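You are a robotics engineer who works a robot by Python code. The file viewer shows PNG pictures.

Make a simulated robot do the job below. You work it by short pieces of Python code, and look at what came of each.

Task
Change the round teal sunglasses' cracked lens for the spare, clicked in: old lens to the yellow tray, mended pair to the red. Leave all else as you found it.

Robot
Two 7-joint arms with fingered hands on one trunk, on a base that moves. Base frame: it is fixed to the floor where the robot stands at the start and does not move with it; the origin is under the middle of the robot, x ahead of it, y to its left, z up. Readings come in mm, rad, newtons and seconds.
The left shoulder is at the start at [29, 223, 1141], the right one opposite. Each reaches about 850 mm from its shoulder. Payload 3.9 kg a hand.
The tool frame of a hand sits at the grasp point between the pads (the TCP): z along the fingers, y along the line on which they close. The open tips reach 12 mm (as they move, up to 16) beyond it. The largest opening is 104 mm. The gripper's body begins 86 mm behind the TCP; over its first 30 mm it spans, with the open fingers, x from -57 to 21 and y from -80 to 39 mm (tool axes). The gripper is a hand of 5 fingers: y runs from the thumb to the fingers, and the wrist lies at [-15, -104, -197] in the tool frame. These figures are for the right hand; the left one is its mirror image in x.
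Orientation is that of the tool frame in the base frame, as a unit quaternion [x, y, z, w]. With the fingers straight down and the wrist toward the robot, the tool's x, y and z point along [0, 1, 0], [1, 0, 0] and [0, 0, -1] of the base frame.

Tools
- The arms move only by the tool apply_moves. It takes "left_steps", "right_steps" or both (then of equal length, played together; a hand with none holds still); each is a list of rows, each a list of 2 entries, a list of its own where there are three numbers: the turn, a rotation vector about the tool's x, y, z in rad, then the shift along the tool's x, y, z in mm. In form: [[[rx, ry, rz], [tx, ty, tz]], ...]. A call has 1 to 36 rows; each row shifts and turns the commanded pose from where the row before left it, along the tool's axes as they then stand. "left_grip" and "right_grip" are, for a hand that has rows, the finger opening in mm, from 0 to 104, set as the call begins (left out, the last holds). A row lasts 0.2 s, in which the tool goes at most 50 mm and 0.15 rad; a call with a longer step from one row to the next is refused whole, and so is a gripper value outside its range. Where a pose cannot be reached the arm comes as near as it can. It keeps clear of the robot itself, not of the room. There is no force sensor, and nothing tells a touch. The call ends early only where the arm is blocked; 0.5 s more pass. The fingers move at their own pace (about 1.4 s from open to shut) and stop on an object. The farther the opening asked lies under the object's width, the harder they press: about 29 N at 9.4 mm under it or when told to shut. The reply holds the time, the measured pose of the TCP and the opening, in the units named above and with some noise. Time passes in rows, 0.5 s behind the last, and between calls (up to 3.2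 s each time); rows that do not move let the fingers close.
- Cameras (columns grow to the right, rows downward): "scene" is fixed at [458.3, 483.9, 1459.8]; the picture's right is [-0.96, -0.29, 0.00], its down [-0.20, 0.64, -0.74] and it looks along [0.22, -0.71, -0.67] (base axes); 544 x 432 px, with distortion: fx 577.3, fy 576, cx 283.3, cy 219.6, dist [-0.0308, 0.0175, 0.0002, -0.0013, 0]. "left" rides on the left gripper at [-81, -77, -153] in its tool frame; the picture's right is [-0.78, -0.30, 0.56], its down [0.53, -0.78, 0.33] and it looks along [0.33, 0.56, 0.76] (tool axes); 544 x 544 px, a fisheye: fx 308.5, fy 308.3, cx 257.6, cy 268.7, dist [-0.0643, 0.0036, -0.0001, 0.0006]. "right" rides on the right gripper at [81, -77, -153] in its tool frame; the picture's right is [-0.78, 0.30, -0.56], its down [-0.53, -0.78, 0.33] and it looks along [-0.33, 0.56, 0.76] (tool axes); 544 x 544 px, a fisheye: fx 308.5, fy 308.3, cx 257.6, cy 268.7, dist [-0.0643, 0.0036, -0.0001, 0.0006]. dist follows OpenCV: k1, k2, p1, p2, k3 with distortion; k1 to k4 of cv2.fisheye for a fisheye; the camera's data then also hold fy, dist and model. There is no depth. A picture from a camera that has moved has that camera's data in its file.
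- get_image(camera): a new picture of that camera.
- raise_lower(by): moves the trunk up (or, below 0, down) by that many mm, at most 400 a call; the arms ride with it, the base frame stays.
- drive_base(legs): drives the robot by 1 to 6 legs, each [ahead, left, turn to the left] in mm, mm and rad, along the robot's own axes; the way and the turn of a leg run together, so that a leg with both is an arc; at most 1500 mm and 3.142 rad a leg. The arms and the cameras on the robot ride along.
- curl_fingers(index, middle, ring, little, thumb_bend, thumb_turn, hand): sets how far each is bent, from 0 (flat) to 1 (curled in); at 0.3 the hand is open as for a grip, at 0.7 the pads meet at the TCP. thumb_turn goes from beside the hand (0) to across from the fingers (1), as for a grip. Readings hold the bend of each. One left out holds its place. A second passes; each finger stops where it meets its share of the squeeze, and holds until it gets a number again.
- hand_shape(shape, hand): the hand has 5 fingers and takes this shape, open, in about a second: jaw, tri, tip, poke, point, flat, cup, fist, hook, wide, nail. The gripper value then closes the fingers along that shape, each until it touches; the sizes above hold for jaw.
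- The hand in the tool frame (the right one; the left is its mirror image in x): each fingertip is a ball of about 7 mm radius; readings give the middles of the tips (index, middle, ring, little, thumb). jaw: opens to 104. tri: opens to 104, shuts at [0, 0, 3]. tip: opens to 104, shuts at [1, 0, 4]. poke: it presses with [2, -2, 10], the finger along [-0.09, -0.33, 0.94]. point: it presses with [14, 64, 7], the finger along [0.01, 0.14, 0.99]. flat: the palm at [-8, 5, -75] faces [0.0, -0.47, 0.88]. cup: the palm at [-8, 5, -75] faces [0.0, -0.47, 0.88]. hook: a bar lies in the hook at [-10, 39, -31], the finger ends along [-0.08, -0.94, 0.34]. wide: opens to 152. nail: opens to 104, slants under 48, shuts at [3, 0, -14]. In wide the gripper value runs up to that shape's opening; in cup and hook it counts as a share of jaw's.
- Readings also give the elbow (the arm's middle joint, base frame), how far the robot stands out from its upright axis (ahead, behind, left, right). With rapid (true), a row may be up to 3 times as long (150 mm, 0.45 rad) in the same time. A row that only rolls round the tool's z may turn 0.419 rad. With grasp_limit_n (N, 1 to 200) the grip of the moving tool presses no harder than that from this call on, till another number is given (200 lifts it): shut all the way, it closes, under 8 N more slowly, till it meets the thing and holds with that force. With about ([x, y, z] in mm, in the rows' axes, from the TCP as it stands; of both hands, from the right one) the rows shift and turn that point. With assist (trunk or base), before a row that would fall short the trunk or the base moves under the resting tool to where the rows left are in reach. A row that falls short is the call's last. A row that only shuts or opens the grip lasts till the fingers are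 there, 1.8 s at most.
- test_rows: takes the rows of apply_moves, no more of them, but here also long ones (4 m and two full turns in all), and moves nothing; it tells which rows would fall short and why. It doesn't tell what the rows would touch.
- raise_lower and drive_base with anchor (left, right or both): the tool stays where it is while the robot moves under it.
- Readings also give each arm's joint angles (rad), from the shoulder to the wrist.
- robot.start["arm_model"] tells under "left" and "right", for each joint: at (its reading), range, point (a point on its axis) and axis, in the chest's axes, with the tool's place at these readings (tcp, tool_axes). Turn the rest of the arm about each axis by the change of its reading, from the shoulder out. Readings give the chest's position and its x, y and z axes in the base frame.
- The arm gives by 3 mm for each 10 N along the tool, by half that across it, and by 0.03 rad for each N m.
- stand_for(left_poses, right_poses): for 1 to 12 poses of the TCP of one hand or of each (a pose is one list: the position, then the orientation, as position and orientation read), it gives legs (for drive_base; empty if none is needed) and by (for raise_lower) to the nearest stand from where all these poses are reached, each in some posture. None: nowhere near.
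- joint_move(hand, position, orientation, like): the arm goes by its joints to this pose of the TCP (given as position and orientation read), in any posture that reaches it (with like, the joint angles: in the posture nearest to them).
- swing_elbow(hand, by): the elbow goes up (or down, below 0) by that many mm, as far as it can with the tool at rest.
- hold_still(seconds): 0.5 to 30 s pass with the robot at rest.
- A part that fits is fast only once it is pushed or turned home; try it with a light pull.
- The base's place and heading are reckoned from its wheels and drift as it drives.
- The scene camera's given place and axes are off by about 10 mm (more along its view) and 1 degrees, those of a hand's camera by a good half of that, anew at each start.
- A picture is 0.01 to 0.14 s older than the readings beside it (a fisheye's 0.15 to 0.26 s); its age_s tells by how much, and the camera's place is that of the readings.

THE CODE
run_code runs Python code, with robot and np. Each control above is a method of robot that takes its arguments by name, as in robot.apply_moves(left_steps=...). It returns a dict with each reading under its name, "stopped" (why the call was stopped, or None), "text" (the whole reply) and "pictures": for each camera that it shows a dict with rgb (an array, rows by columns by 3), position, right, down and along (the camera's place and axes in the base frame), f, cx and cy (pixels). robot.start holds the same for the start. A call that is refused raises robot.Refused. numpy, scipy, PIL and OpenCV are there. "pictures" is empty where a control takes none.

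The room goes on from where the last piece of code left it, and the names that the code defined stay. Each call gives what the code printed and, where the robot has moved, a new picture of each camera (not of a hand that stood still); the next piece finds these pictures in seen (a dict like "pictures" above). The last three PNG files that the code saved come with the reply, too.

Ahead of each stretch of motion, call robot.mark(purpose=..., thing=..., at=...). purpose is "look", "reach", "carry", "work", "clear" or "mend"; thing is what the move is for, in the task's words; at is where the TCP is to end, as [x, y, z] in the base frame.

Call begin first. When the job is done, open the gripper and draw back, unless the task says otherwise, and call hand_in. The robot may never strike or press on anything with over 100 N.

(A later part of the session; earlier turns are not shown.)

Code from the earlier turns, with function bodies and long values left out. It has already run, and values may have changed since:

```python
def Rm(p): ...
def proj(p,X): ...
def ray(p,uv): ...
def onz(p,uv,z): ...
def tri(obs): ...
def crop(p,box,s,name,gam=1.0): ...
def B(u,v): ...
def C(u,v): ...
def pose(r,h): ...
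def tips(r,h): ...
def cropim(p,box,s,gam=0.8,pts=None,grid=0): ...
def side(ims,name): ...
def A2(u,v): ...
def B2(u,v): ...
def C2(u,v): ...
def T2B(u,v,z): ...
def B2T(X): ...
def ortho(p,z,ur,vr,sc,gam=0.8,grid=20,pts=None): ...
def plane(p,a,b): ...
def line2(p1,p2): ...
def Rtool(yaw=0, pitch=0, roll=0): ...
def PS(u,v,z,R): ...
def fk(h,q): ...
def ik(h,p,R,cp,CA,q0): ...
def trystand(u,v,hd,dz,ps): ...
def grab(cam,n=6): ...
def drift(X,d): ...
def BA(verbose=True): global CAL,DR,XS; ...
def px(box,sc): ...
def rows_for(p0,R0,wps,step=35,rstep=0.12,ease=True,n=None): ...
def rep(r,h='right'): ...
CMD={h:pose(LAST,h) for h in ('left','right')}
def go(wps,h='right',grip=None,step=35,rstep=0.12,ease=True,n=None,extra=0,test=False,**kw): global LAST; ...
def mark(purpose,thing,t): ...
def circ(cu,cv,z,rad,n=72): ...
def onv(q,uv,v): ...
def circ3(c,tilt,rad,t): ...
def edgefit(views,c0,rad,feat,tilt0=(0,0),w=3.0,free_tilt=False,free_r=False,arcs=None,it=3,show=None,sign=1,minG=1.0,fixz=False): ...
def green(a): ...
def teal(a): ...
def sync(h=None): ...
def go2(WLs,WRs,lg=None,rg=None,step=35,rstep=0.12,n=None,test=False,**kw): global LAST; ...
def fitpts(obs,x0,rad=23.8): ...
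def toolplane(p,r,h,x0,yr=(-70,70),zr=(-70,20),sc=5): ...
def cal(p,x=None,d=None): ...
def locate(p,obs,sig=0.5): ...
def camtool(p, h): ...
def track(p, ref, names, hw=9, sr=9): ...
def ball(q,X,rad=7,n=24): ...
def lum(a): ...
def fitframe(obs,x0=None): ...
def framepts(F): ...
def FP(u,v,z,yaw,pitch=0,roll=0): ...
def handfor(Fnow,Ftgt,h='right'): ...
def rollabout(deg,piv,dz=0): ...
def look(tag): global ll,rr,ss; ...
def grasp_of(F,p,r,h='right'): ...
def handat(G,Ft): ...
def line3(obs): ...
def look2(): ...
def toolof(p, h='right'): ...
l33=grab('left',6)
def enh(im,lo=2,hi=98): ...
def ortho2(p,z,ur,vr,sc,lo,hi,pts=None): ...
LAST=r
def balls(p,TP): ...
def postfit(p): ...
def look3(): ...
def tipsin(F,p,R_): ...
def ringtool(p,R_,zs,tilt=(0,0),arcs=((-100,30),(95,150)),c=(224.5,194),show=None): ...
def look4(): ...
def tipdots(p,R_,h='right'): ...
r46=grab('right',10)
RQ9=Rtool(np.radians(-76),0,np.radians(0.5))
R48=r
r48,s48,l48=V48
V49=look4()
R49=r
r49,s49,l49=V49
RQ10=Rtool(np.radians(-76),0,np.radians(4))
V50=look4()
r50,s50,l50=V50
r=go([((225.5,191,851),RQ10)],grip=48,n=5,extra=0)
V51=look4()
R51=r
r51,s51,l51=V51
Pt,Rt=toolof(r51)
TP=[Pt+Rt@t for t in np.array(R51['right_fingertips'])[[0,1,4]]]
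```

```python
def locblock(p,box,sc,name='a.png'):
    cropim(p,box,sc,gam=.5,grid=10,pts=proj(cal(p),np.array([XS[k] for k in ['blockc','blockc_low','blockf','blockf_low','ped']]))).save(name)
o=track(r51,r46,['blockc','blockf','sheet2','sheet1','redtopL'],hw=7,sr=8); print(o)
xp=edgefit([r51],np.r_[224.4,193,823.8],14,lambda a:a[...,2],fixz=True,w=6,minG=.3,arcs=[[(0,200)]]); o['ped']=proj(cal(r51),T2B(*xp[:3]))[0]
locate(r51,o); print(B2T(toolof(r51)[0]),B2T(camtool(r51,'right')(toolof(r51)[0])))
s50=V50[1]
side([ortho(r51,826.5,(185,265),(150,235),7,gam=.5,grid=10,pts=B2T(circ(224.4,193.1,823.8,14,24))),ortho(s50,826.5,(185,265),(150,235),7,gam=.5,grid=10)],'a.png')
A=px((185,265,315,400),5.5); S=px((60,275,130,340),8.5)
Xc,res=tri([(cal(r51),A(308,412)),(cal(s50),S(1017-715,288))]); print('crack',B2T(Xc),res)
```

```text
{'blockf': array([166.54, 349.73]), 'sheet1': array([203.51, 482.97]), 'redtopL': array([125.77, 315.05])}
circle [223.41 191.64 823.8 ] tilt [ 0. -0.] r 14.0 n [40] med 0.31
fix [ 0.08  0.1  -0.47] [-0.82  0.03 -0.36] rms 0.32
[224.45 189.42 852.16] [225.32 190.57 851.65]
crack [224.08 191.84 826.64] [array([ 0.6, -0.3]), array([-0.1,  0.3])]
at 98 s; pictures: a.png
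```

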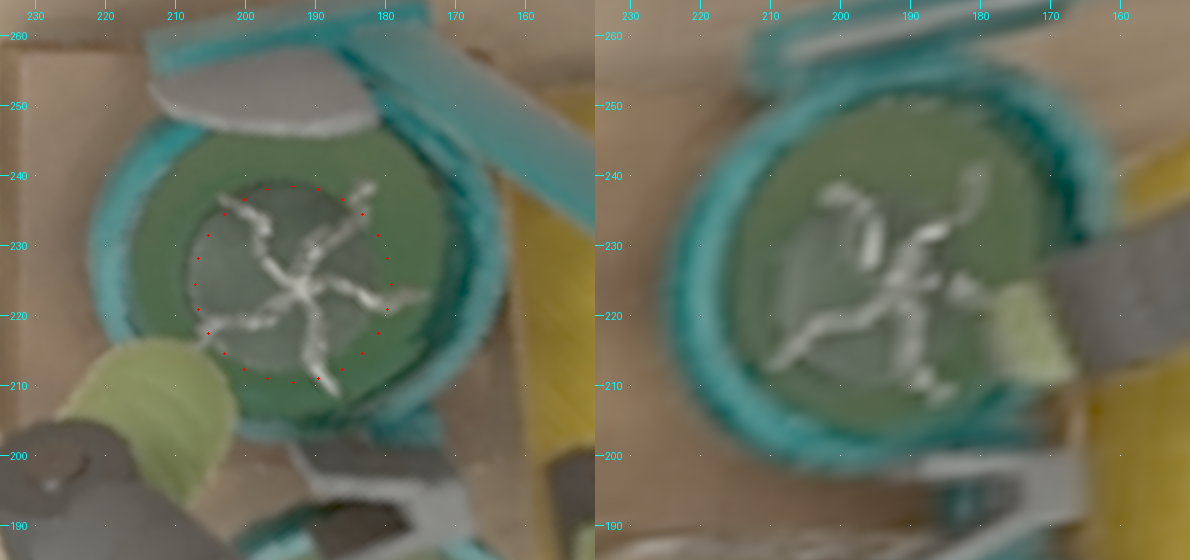

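```python
a=np.radians(-76); fx=np.array([np.cos(a),np.sin(a),0]); fy=np.array([-fx[1],fx[0],0]); PO=np.array([224.4,193.1,0])
RF=Rtool(a,np.radians(2),np.radians(2))
w=PO-6.0*fx+2.1*fy+[0,0,845.5]
mark('mend','old lens',w)
r=robot.hand_shape(shape='tri',hand='right')
r=go([((225,198,850),RF),(w,RF)],grip=40,n=5,grasp_limit_n=12)
V52=look4(); R52=r; r52,s52,l52=V52
def locpost(p,ref=None):
    o=track(p,r51 if ref is None else ref,['blockc','blockf','sheet2','sheet1','redtopL'],hw=7,sr=8)
    p.pop('fix',None)
    xp=edgefit([p],np.r_[224.4,193,823.8],14,lambda a:a[...,2],fixz=True,w=6,minG=.3,arcs=[[(0,200)]]); o['ped']=proj(cal(p),T2B(*xp[:3]))[0]
    print(list(o)); locate(p,o)
def tipsT(p,R_,h='right'):
    Pt,Rt=toolof(p,h); f=camtool(p,h); return B2T(f(np.array([Pt+Rt@t for t in np.array(R_[h+'_fingertips'])[[0,1,4]]])))
locpost(r52); T3=tipsT(r52,R52); print(T3,[( round((t-PO)@fx,1),round((t-PO)@fy,1)) for t in T3])
side([ortho(r52,826.5,(185,265),(150,235),7,gam=.5,grid=10,pts=np.r_[T3,B2T(circ(224.4,193.1,823.8,14,24))]),cropim(s52,(60,265,130,335),8,gam=.5,pts=balls(s52,[T2B(*t) for t in T3]))],'b.png')
```

```text
stopped None | t 100.8 right T [223.87 198.67 847.9 ] yaw -75.9 z [0.038, -0.025, -0.999] open 42.5 elbow [-94. 196. 944.] q [0.949, -0.017, -0.777, 1.297, -0.122, -1.939, 1.473]
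  tips [[8.5, 24.9, 3.4], [-8.6, 25.2, 2.8], [-25.0, -6.6, -56.4], [-36.2, -7.5, -61.6], [0.4, -30.5, 2.6]] bend [0.56, 0.56, 0.96, 0.96, 0.51, 1.0]
  err [-1.12 -0.76  2.4 ] rot [-0.08  0.23  0.1 ]
circle [225.49 191.87 823.8 ] tilt [-0. -0.] r 14.0 n [38] med 0.25
['blockf', 'sheet2', 'sheet1', 'redtopL', 'ped']
fix [ 0.19 -0.08 -0.44] [ 0.08  0.5  -0.86] rms 0.45
[[238.66 177.63 844.21]
 [222.1  173.3  844.17]
 [217.7  229.53 842.72]] [(np.float64(18.5), np.float64(10.1)), (np.float64(18.7), np.float64(-7.0)), (np.float64(-37.0), np.float64(2.3))]
at 101 s; pictures: scene, right, a.png, b.png
```

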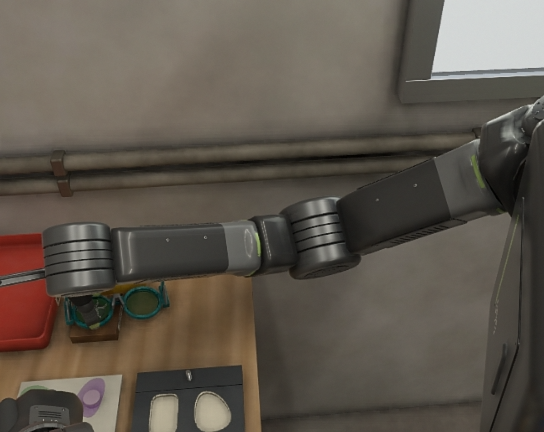

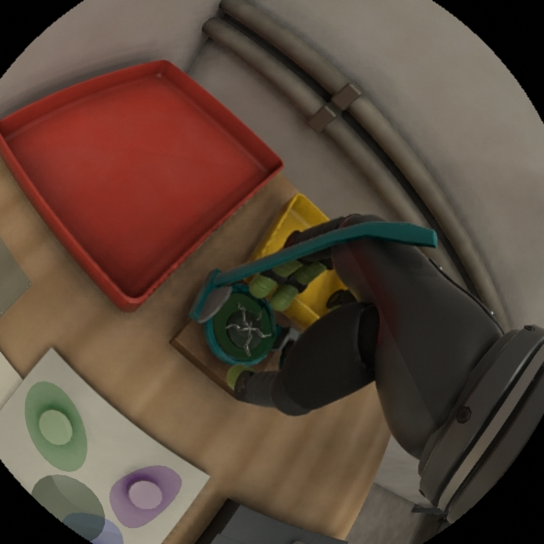

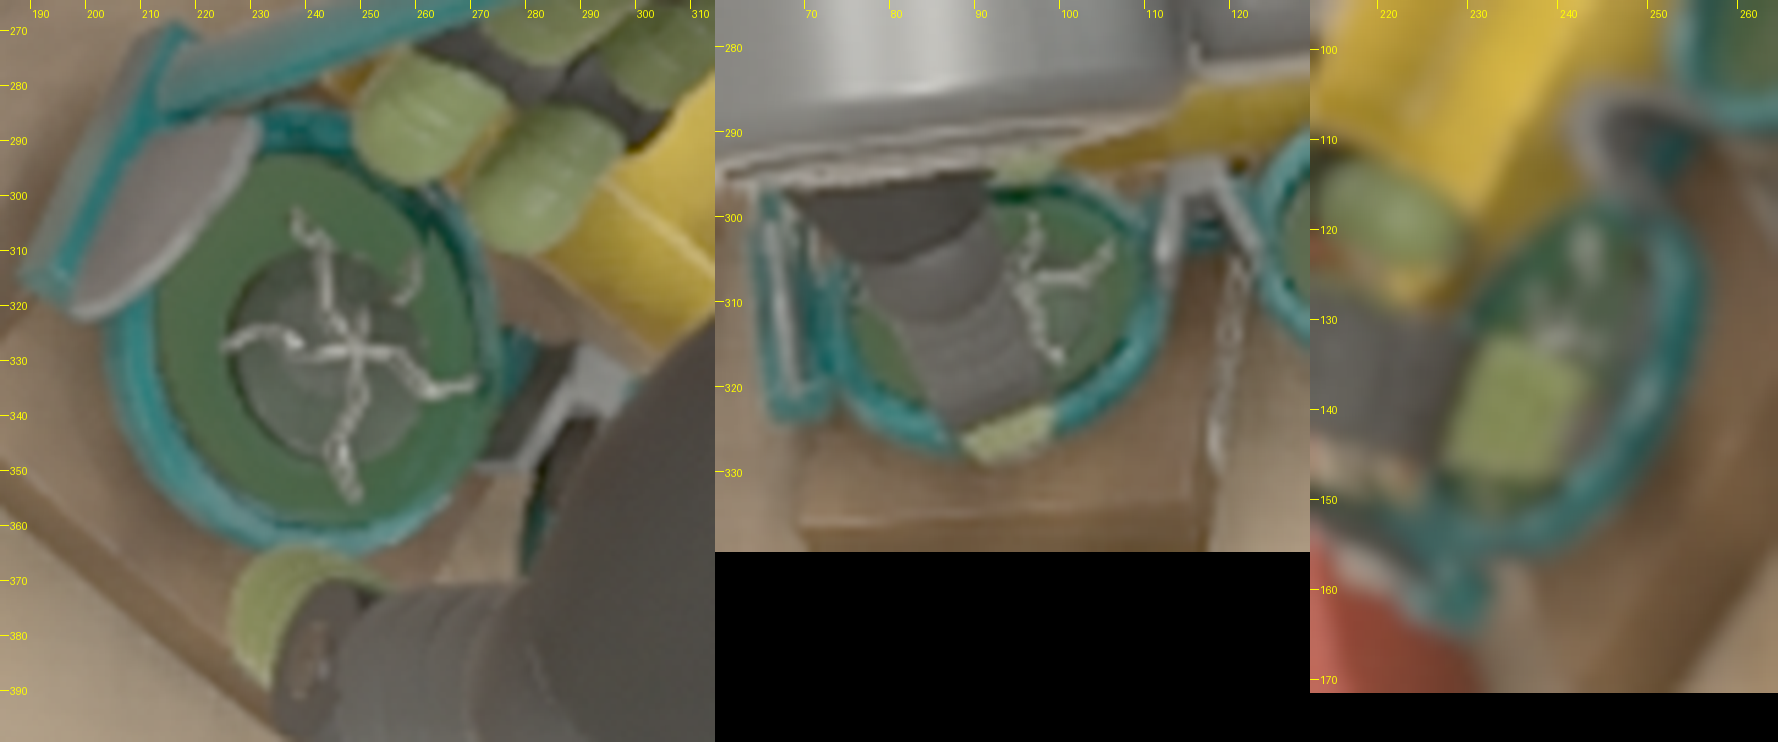

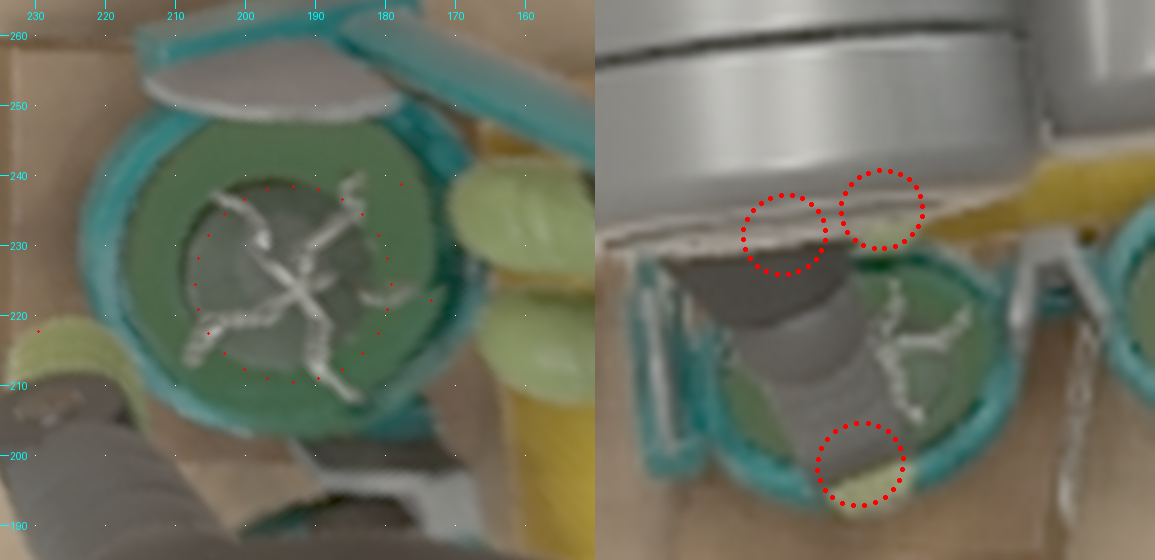

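```python
import inspect
print(CMD)
print(LAST.keys() if isinstance(LAST,dict) else type(LAST))
look4()
```

```text
{'left': (array([775.57, 320.33, 872.  ]), array([[ 0.8 ,  0.46,  0.38],
       [ 0.42, -0.89,  0.18],
       [ 0.42,  0.02, -0.91]])), 'right': (array([865.73,  97.23, 845.5 ]), array([[ 0.8 ,  0.6 ,  0.05],
       [ 0.61, -0.8 , -0.01],
       [ 0.03,  0.03, -1.  ]]))}
dict_keys(['stopped', 'text', 't', 'left_position', 'left_orientation', 'left_opening', 'left_shape', 'left_bend', 'left_fingertips', 'left_joint angles', 'left_elbow', 'right_position', 'right_orientation', 'right_opening', 'right_shape', 'right_bend', 'right_fingertips', 'right_joint angles', 'right_elbow', "right joints allow a turn about the tool's z of", 'trunk travel left (down, up)', 'robot x, y, heading', 'stands out', 'chest position', 'chest axes', 'pictures'])
at 101 s; pictures: a.png
```

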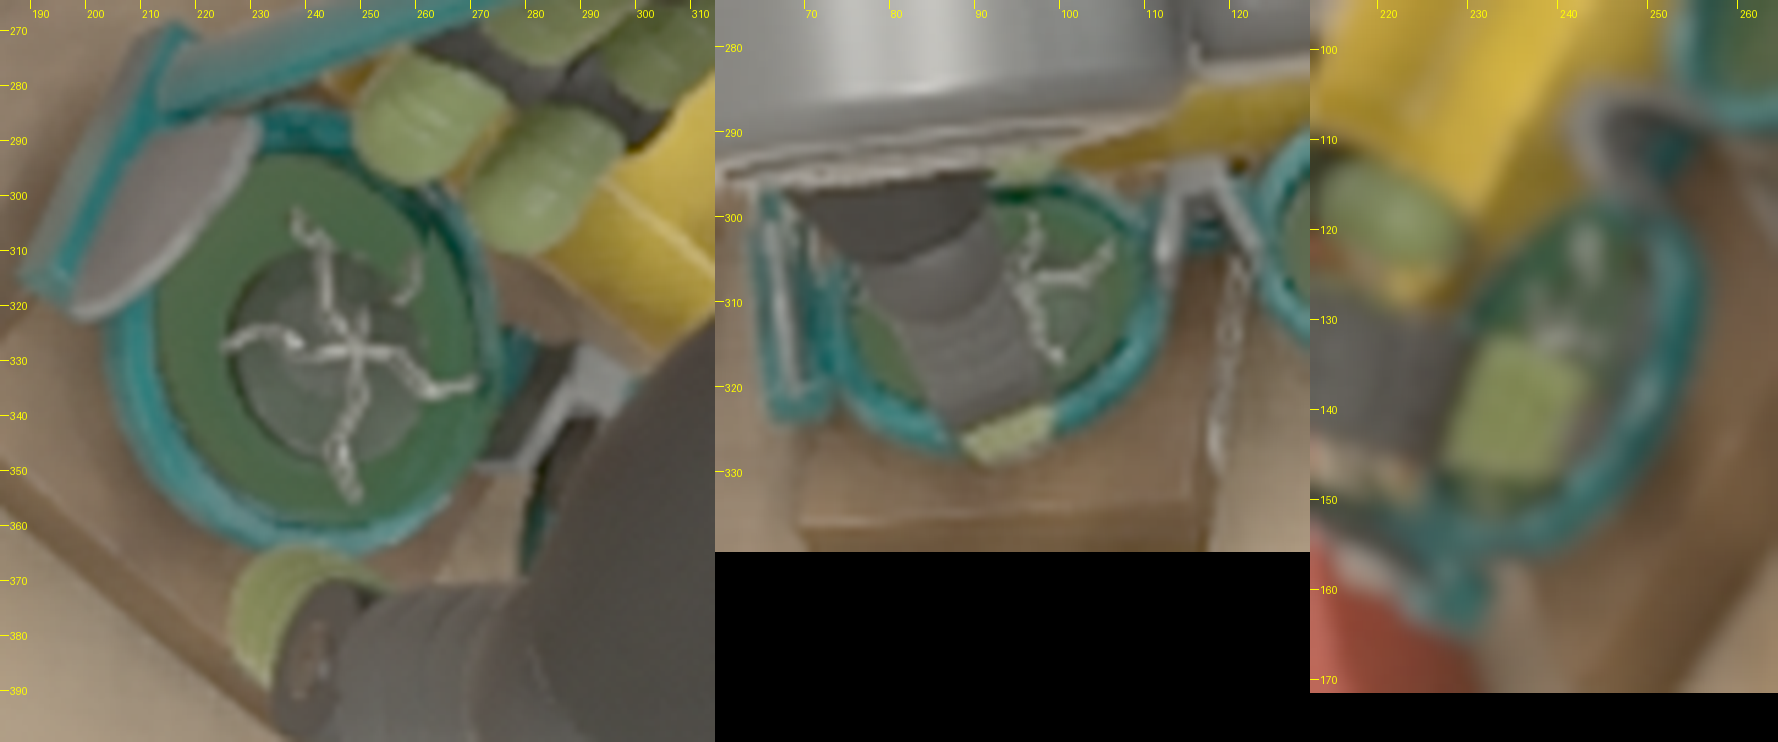

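```python
from PIL import Image
ims=[]
for c in ['scene','left','right']:
    p=grab(c)
    a=np.clip(p['rgb'],0,255).astype(np.uint8)
    Image.fromarray(a).resize((a.shape[1]*2,a.shape[0]*2),Image.LANCZOS).save(f'f_{c}.png')
print(LAST['text'])
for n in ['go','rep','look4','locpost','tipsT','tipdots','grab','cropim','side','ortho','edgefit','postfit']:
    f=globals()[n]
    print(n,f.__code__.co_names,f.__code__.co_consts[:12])
```

```text
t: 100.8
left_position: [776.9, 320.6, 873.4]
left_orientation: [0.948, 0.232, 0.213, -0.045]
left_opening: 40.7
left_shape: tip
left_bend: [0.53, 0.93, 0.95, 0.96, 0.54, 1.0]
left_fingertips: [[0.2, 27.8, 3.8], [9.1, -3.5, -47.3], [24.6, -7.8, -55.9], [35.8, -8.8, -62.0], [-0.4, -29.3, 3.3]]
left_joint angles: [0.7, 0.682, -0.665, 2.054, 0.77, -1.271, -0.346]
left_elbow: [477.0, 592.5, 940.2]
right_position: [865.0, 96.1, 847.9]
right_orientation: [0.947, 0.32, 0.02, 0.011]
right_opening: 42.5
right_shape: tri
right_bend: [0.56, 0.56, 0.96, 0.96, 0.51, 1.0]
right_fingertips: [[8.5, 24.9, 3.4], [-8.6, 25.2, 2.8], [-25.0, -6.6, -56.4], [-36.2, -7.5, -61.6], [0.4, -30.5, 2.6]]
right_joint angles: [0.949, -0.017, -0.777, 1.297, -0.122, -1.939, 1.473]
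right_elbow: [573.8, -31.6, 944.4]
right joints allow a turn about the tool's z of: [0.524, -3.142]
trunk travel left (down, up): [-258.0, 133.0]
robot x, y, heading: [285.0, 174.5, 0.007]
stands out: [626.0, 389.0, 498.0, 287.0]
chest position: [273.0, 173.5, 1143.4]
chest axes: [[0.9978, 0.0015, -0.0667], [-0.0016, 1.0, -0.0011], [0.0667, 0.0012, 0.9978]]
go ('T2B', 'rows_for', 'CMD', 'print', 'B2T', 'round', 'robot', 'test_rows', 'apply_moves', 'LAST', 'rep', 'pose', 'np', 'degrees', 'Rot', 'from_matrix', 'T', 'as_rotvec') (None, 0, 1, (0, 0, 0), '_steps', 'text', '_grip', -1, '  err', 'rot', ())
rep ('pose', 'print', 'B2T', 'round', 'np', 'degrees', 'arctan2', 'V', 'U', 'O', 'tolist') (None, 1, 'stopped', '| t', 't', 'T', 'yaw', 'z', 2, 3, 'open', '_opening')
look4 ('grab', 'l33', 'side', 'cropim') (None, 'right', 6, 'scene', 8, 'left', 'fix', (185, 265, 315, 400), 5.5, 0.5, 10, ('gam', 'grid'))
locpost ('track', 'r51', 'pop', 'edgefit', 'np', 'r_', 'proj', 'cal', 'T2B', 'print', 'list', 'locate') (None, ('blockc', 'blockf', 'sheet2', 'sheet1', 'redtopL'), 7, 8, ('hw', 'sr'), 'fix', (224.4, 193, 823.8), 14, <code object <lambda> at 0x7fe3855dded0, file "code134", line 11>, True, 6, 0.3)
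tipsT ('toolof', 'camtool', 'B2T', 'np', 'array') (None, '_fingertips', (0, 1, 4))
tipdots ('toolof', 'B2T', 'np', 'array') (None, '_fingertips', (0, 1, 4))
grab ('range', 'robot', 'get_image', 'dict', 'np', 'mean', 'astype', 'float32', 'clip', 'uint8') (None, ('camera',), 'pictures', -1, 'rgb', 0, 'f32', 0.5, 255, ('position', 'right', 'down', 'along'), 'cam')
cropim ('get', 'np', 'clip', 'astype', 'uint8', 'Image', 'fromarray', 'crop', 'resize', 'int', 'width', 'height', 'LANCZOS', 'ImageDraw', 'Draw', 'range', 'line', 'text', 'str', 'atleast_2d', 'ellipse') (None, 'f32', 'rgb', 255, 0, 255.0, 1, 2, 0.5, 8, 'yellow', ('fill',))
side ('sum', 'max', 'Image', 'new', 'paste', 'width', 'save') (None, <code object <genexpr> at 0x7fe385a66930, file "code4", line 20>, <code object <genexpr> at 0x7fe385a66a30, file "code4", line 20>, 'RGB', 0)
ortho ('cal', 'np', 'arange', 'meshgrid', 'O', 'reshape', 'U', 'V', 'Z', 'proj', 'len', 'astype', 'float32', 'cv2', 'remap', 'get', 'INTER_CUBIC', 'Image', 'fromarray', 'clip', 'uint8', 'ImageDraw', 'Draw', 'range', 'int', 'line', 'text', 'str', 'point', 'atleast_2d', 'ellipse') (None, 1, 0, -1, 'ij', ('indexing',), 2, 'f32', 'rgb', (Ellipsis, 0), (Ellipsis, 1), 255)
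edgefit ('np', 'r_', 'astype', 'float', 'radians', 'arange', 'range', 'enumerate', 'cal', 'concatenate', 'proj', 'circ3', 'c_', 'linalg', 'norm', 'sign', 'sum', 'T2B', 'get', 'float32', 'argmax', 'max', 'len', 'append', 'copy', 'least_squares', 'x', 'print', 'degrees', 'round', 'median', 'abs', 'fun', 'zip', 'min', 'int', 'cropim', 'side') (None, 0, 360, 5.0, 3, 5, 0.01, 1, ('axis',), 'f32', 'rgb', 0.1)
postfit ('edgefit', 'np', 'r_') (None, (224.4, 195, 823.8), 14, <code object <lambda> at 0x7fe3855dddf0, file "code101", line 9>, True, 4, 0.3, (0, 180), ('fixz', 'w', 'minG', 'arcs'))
at 101 s; pictures: f_scene.png, f_left.png, f_right.png
```

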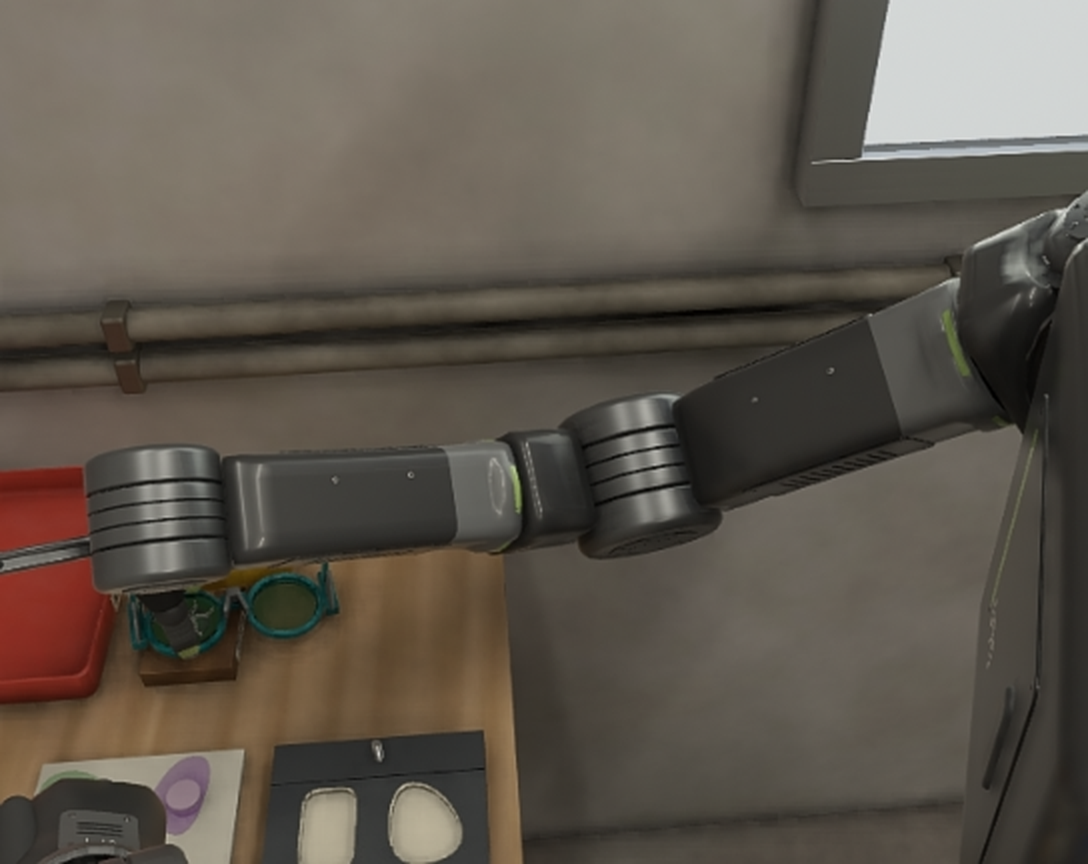

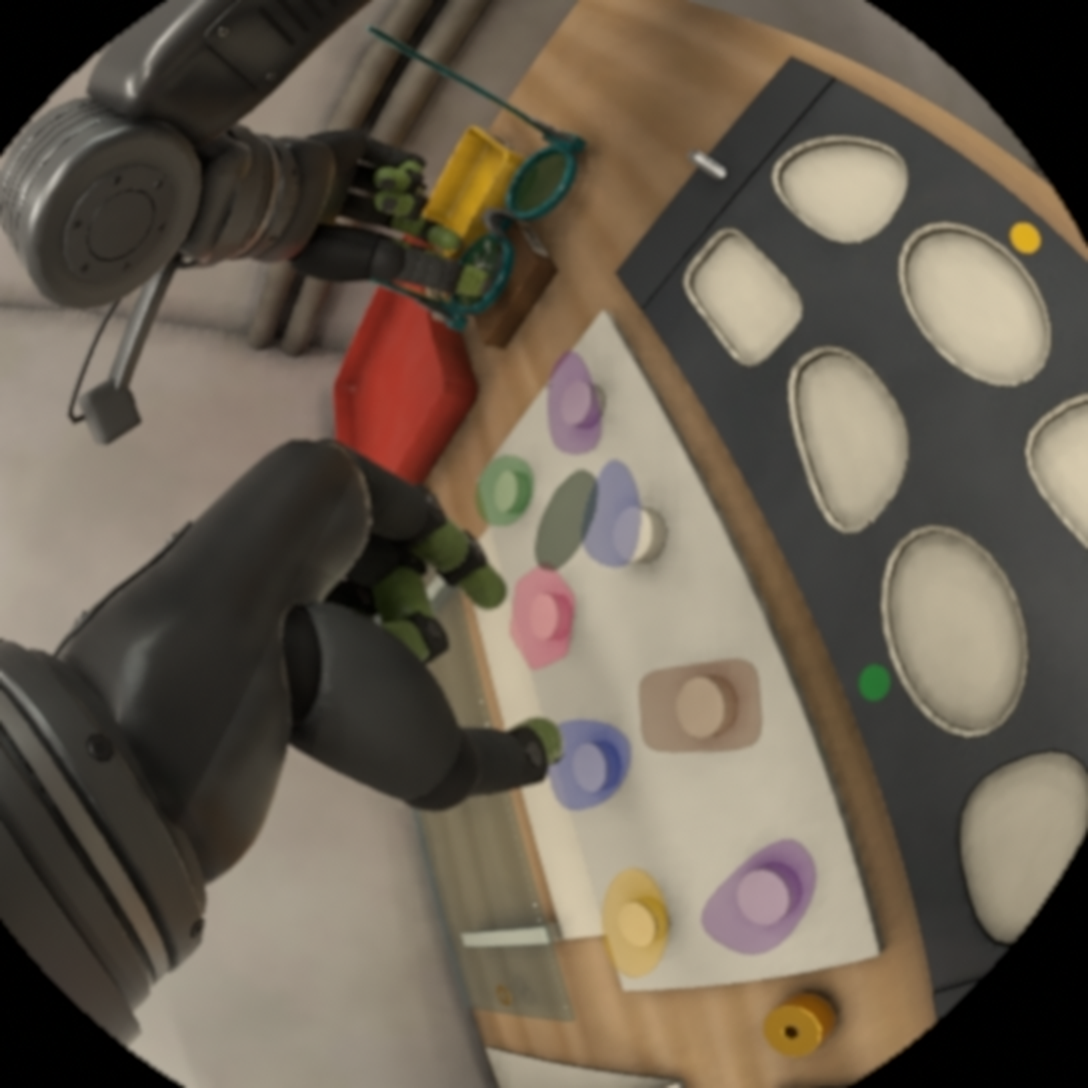

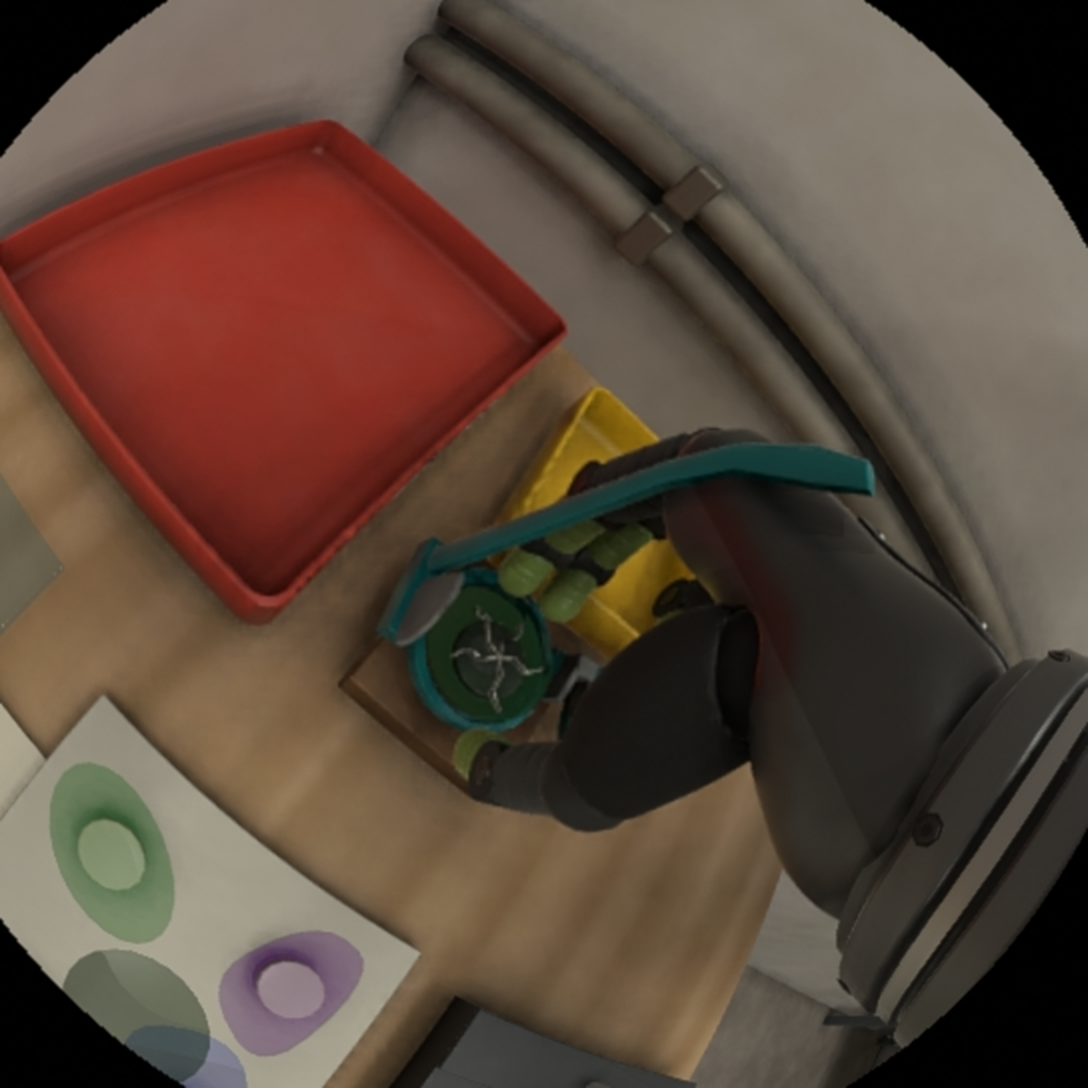

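```python
print(PO,fx,fy, B2T(CMD['right'][0]))
c0=B2T(CMD['right'][0])
tg=np.r_[c0[:2]+2.5*np.array(fx[:2])+0.5*np.array(fy[:2]),832.0]
mark('reach','cracked lens',tg)
r=go([(np.r_[tg[:2],839],RF),(tg,RF)],n=6)
look4()
print(r['right_fingertips'])
```

```text
[224.4 193.1   0. ] [ 0.24 -0.97  0.  ] [0.97 0.24 0.  ] [224.99 199.43 845.5 ]
stopped None | t 102.5 right T [225.73 197.44 833.6 ] yaw -75.9 z [0.038, -0.025, -0.999] open 41.0 elbow [-96. 197. 942.] q [0.934, -0.016, -0.778, 1.276, -0.127, -1.908, 1.482]
  tips [[7.5, 26.5, 3.7], [-9.2, 27.4, 3.6], [-25.1, -7.2, -55.2], [-36.0, -8.1, -61.3], [0.4, -28.4, 3.4]] bend [0.55, 0.55, 0.95, 0.96, 0.53, 1.0]
  err [-0.34  0.31  1.6 ] rot [-0.08  0.23  0.1 ]
[[7.5, 26.5, 3.7], [-9.2, 27.4, 3.6], [-25.1, -7.2, -55.2], [-36.0, -8.1, -61.3], [0.4, -28.4, 3.4]]
at 103 s; pictures: scene, right, a.png
```

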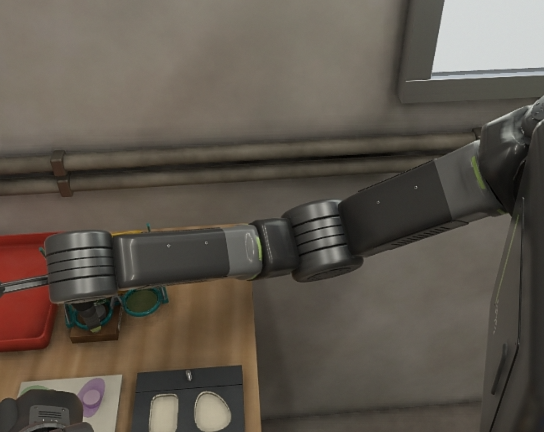

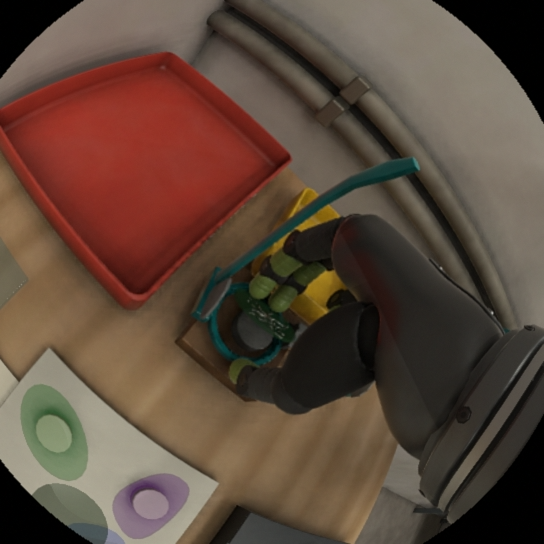

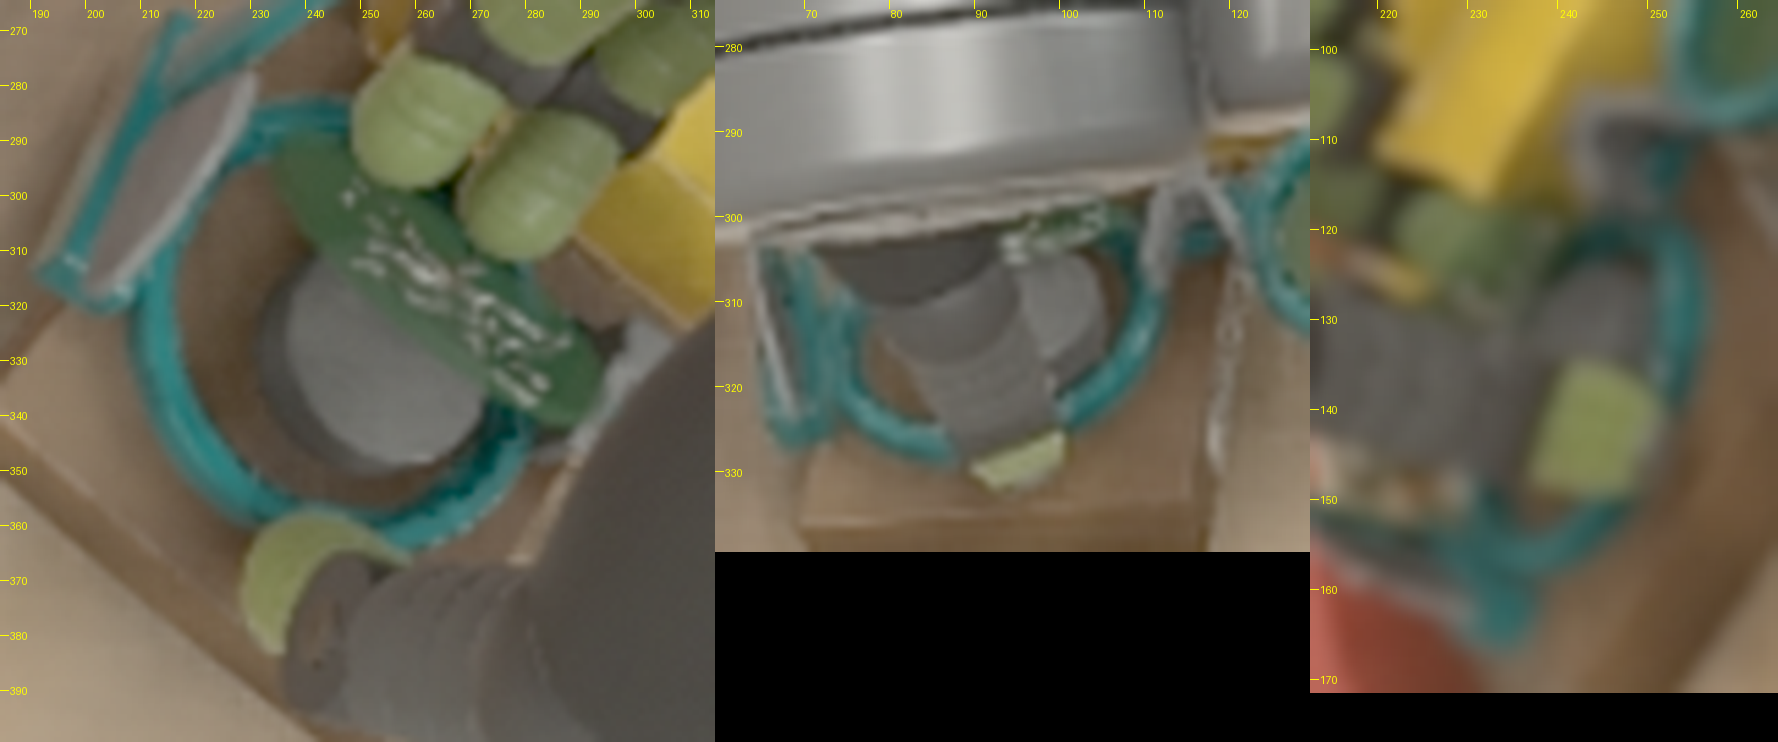

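```python
p=grab('right',8); pl=grab('left',8); pl['fix']=l33['fix']; ps=grab('scene',8)
try:
    locpost(p)
except Exception as e: print('loc',e)
print(p.get('fix'))
print(tipsT(p,LAST))
side([cropim(p,(220,270,310,360),8,gam=0.55,grid=10),cropim(pl,(205,100,260,155),13,gam=0.55,grid=5)],'a.png')
```

```text
circle [225.22 191.22 823.8 ] tilt [ 0. -0.] r 14.0 n [40] med 0.15
['blockf', 'sheet2', 'sheet1', 'redtopL', 'ped']
fix [ 0.17 -0.02 -0.37] [-0.31  0.89 -1.25] rms 0.48
[ 0.   -0.   -0.01 -0.31  0.89 -1.25]
[[239.38 174.23 830.99]
 [223.37 169.42 830.54]
 [219.59 225.89 829.09]]
at 103 s; pictures: a.png
```

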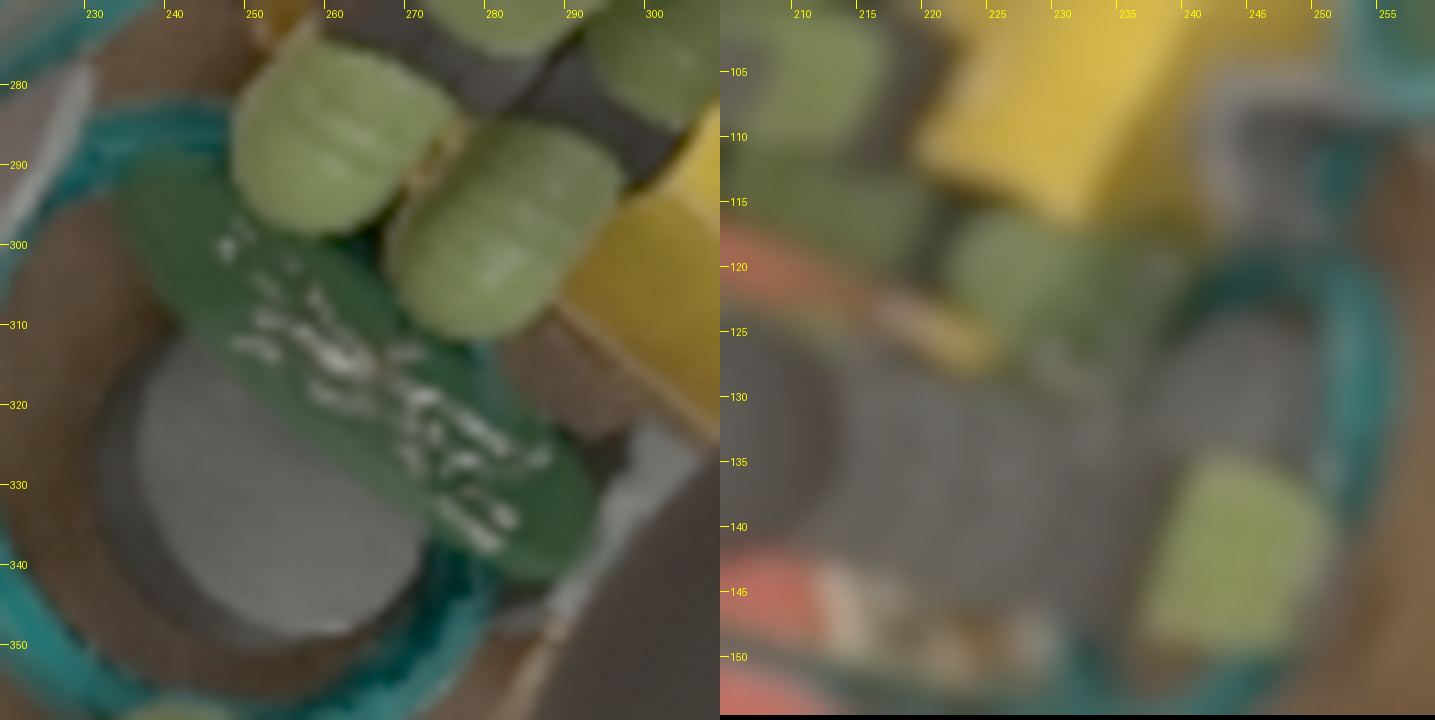

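```python
from scipy.optimize import least_squares
from scipy.spatial.transform import Rotation as Rot
def discpts(x,rad=23.8,n=360):
    c=np.array(x[:3]); Rm=Rot.from_rotvec([x[3],x[4],0]).as_matrix()
    t=np.linspace(0,2*np.pi,n,endpoint=False)
    return c+rad*(np.outer(np.cos(t),Rm[:,0])+np.outer(np.sin(t),Rm[:,1])),Rm[:,2]
def T2Bm(P): return np.array([T2B(*q) for q in P])
_O=T2B(0,0,0);_M=np.c_[T2B(1,0,0)-_O,T2B(0,1,0)-_O,T2B(0,0,1)-_O]
def T2Bm(P): return np.asarray(P)@_M.T+_O
def discfit(obs,x0,rad=23.8,verbose=True):
    cs=[(cal(p),np.asarray(q,float)) for p,q in obs]
    def f(x):
        P,_=discpts(x,rad,720); out=[]
        for c,q in cs:
            uv=proj(c,T2Bm(P))
            d=np.linalg.norm(uv[None]-q[:,None],axis=2)
            i=d.argmin(1); t=uv[(i+1)%720]-uv[i-1]; t/=np.linalg.norm(t,axis=1)[:,None]+1e-9
            e=q-uv[i]; out.append(e[:,0]*t[:,1]-e[:,1]*t[:,0])
        return np.concatenate(out)
    s=least_squares(f,x0,diff_step=None,x_scale=[1,1,1,.05,.05])
    P,n=discpts(s.x,rad)
    if verbose: print('c',s.x[:3].round(1),'n',n.round(2),'tilt',np.degrees(np.arccos(abs(n[2]))).round(1),'low',P[P[:,2].argmin()].round(1),'high',P[P[:,2].argmax()].round(1),'rms',np.sqrt(np.mean(s.fun**2)).round(2))
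    return s.x
q=np.array([(118,175),(150,150),(210,158),(380,270),(500,365),(575,450),(603,520),(560,580),(490,565),(400,515),(300,440),(200,345),(130,240)])/8+[220,270]-0.5
for ang in (40,55,80):
    a=np.radians(ang); rv=np.cross([0,0,1],fx)*a
    x=discfit([(p,q)],[226,186,832,rv[0],rv[1]])
    d=x[:3]-PO; print('   rel',d@fx,d@fy)
for t in tipsT(p,LAST): print(((t-PO)@fx).round(1),((t-PO)@fy).round(1),t[2].round(1))
```

```text
c [228.8 190.2 837.6] n [ 0.13 -0.62  0.77] tilt 39.4 low [232.7 172.2 822.5] high [225.  208.2 852.7] rms 0.38
   rel 3.852830064857791 3.5881792356577784
c [228.8 190.2 837.6] n [ 0.13 -0.62  0.77] tilt 39.4 low [232.7 172.2 822.5] high [225.  208.2 852.7] rms 0.38
   rel 3.8528294165380648 3.588179713083474
c [228.7 191.7 836.6] n [-0.04 -0.96  0.29] tilt 73.1 low [228.6 184.8 813.9] high [228.9 198.6 859.4] rms 0.38
   rel 2.4238442726421057 3.8588443039846108
21.9 10.0 831.0
22.7 -6.7 830.5
-33.0 3.3 829.1
at 103 s; pictures: none, as the robot has not moved
```

```python
c0=B2T(CMD['right'][0])
RG=Rtool(np.radians(-76),np.radians(-2.5),np.radians(2))
ft=np.array([-0.8,27,3.6])
Pb=CMD['right'][0]+RF@ft-RG@ft
tg=B2T(Pb); print(c0,tg)
go([(tg,RG)],n=2,test=True)
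mark('reach','cracked lens',tg)
r=go([(tg,RG)],n=2)
r=robot.curl_fingers(thumb_bend=0.70,hand='right'); LAST=r; rep(r)
look4()
```

```text
[226.08 197.13 832.  ] [226.15 196.84 834.12]
[[226. 197. 832.]
 [226. 197. 833.]
 [226. 197. 834.]]
every row is in reach
right fingertips at the last pose, as now bent (base frame): [[890.0, 79.0, 831.0], [876.0, 68.0, 830.0], [843.0, 82.0, 890.0], [833.0, 76.0, 895.0], [850.0, 117.0, 834.0]]
stopped None | t 103.5 right T [226.   196.78 835.6 ] yaw -75.8 z [0.022, 0.05, -0.998] open 41.0 elbow [-95. 195. 941.] q [0.941, -0.014, -0.724, 1.272, -0.075, -1.908, 1.457]
  tips [[7.5, 26.5, 3.7], [-9.2, 27.4, 3.6], [-25.1, -7.2, -55.2], [-36.0, -8.1, -61.3], [0.4, -28.4, 3.4]] bend [0.55, 0.55, 0.95, 0.96, 0.53, 1.0]
  err [-0.15 -0.06  1.48] rot [-0.05  0.05  0.19]
stopped None | t 104.8 right T [225.87 196.73 835.6 ] yaw -75.8 z [0.022, 0.05, -0.998] open 20.7 elbow [-95. 195. 941.] q [0.941, -0.014, -0.726, 1.272, -0.075, -1.908, 1.457]
  tips [[7.5, 26.5, 3.7], [-9.2, 27.4, 3.6], [-25.1, -7.2, -55.2], [-36.0, -8.1, -61.3], [2.0, -7.9, 3.5]] bend [0.55, 0.55, 0.95, 0.96, 0.7, 1.0]
at 105 s; pictures: scene, right, a.png
```

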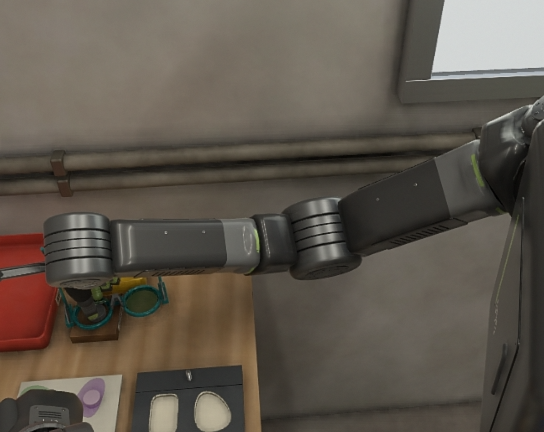

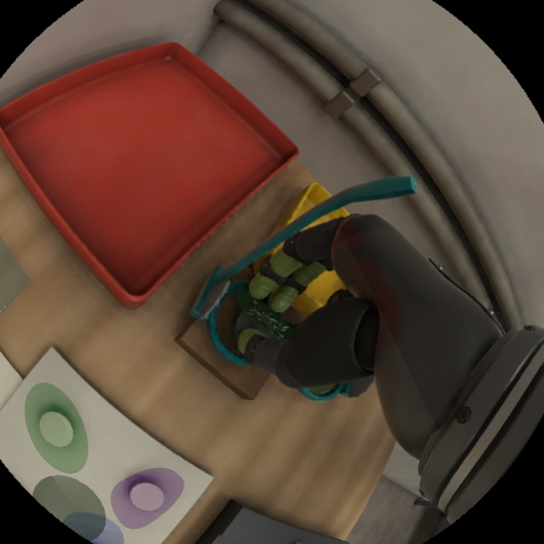

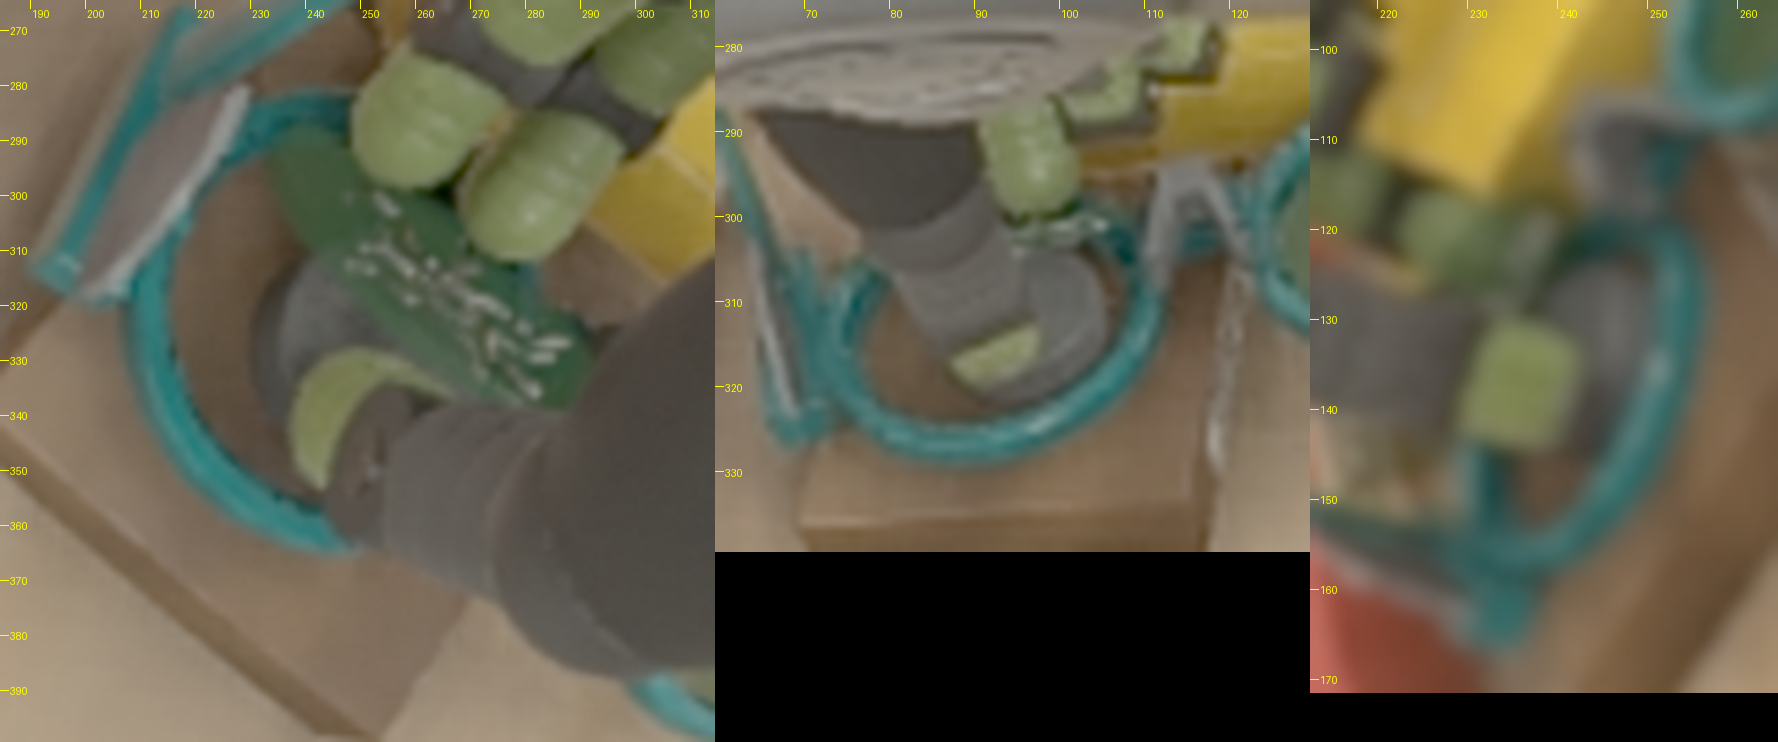

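```python
c0=B2T(CMD['right'][0])
tg=c0+21.0*fx
mark('reach','cracked lens',tg)
r=go([(tg,RG)],n=3,ease=False,grip=0,extra=2,grasp_limit_n=12)
look4()
```

```text
stopped None | t 106.4 right T [229.9  179.99 836.6 ] yaw -75.8 z [0.022, 0.054, -0.998] open 5.9 elbow [-94. 189. 948.] q [0.956, 0.005, -0.703, 1.241, -0.059, -1.873, 1.431]
  tips [[8.3, 11.9, 3.9], [-8.4, 7.4, 3.8], [-25.1, -7.2, -55.2], [-36.0, -8.1, -61.3], [0.6, -24.6, 4.1]] bend [0.67, 0.7, 0.95, 0.96, 0.68, 1.0]
  err [-1.33  3.53  2.48] rot [0.17 0.12 0.19]
at 106 s; pictures: scene, right, a.png
```

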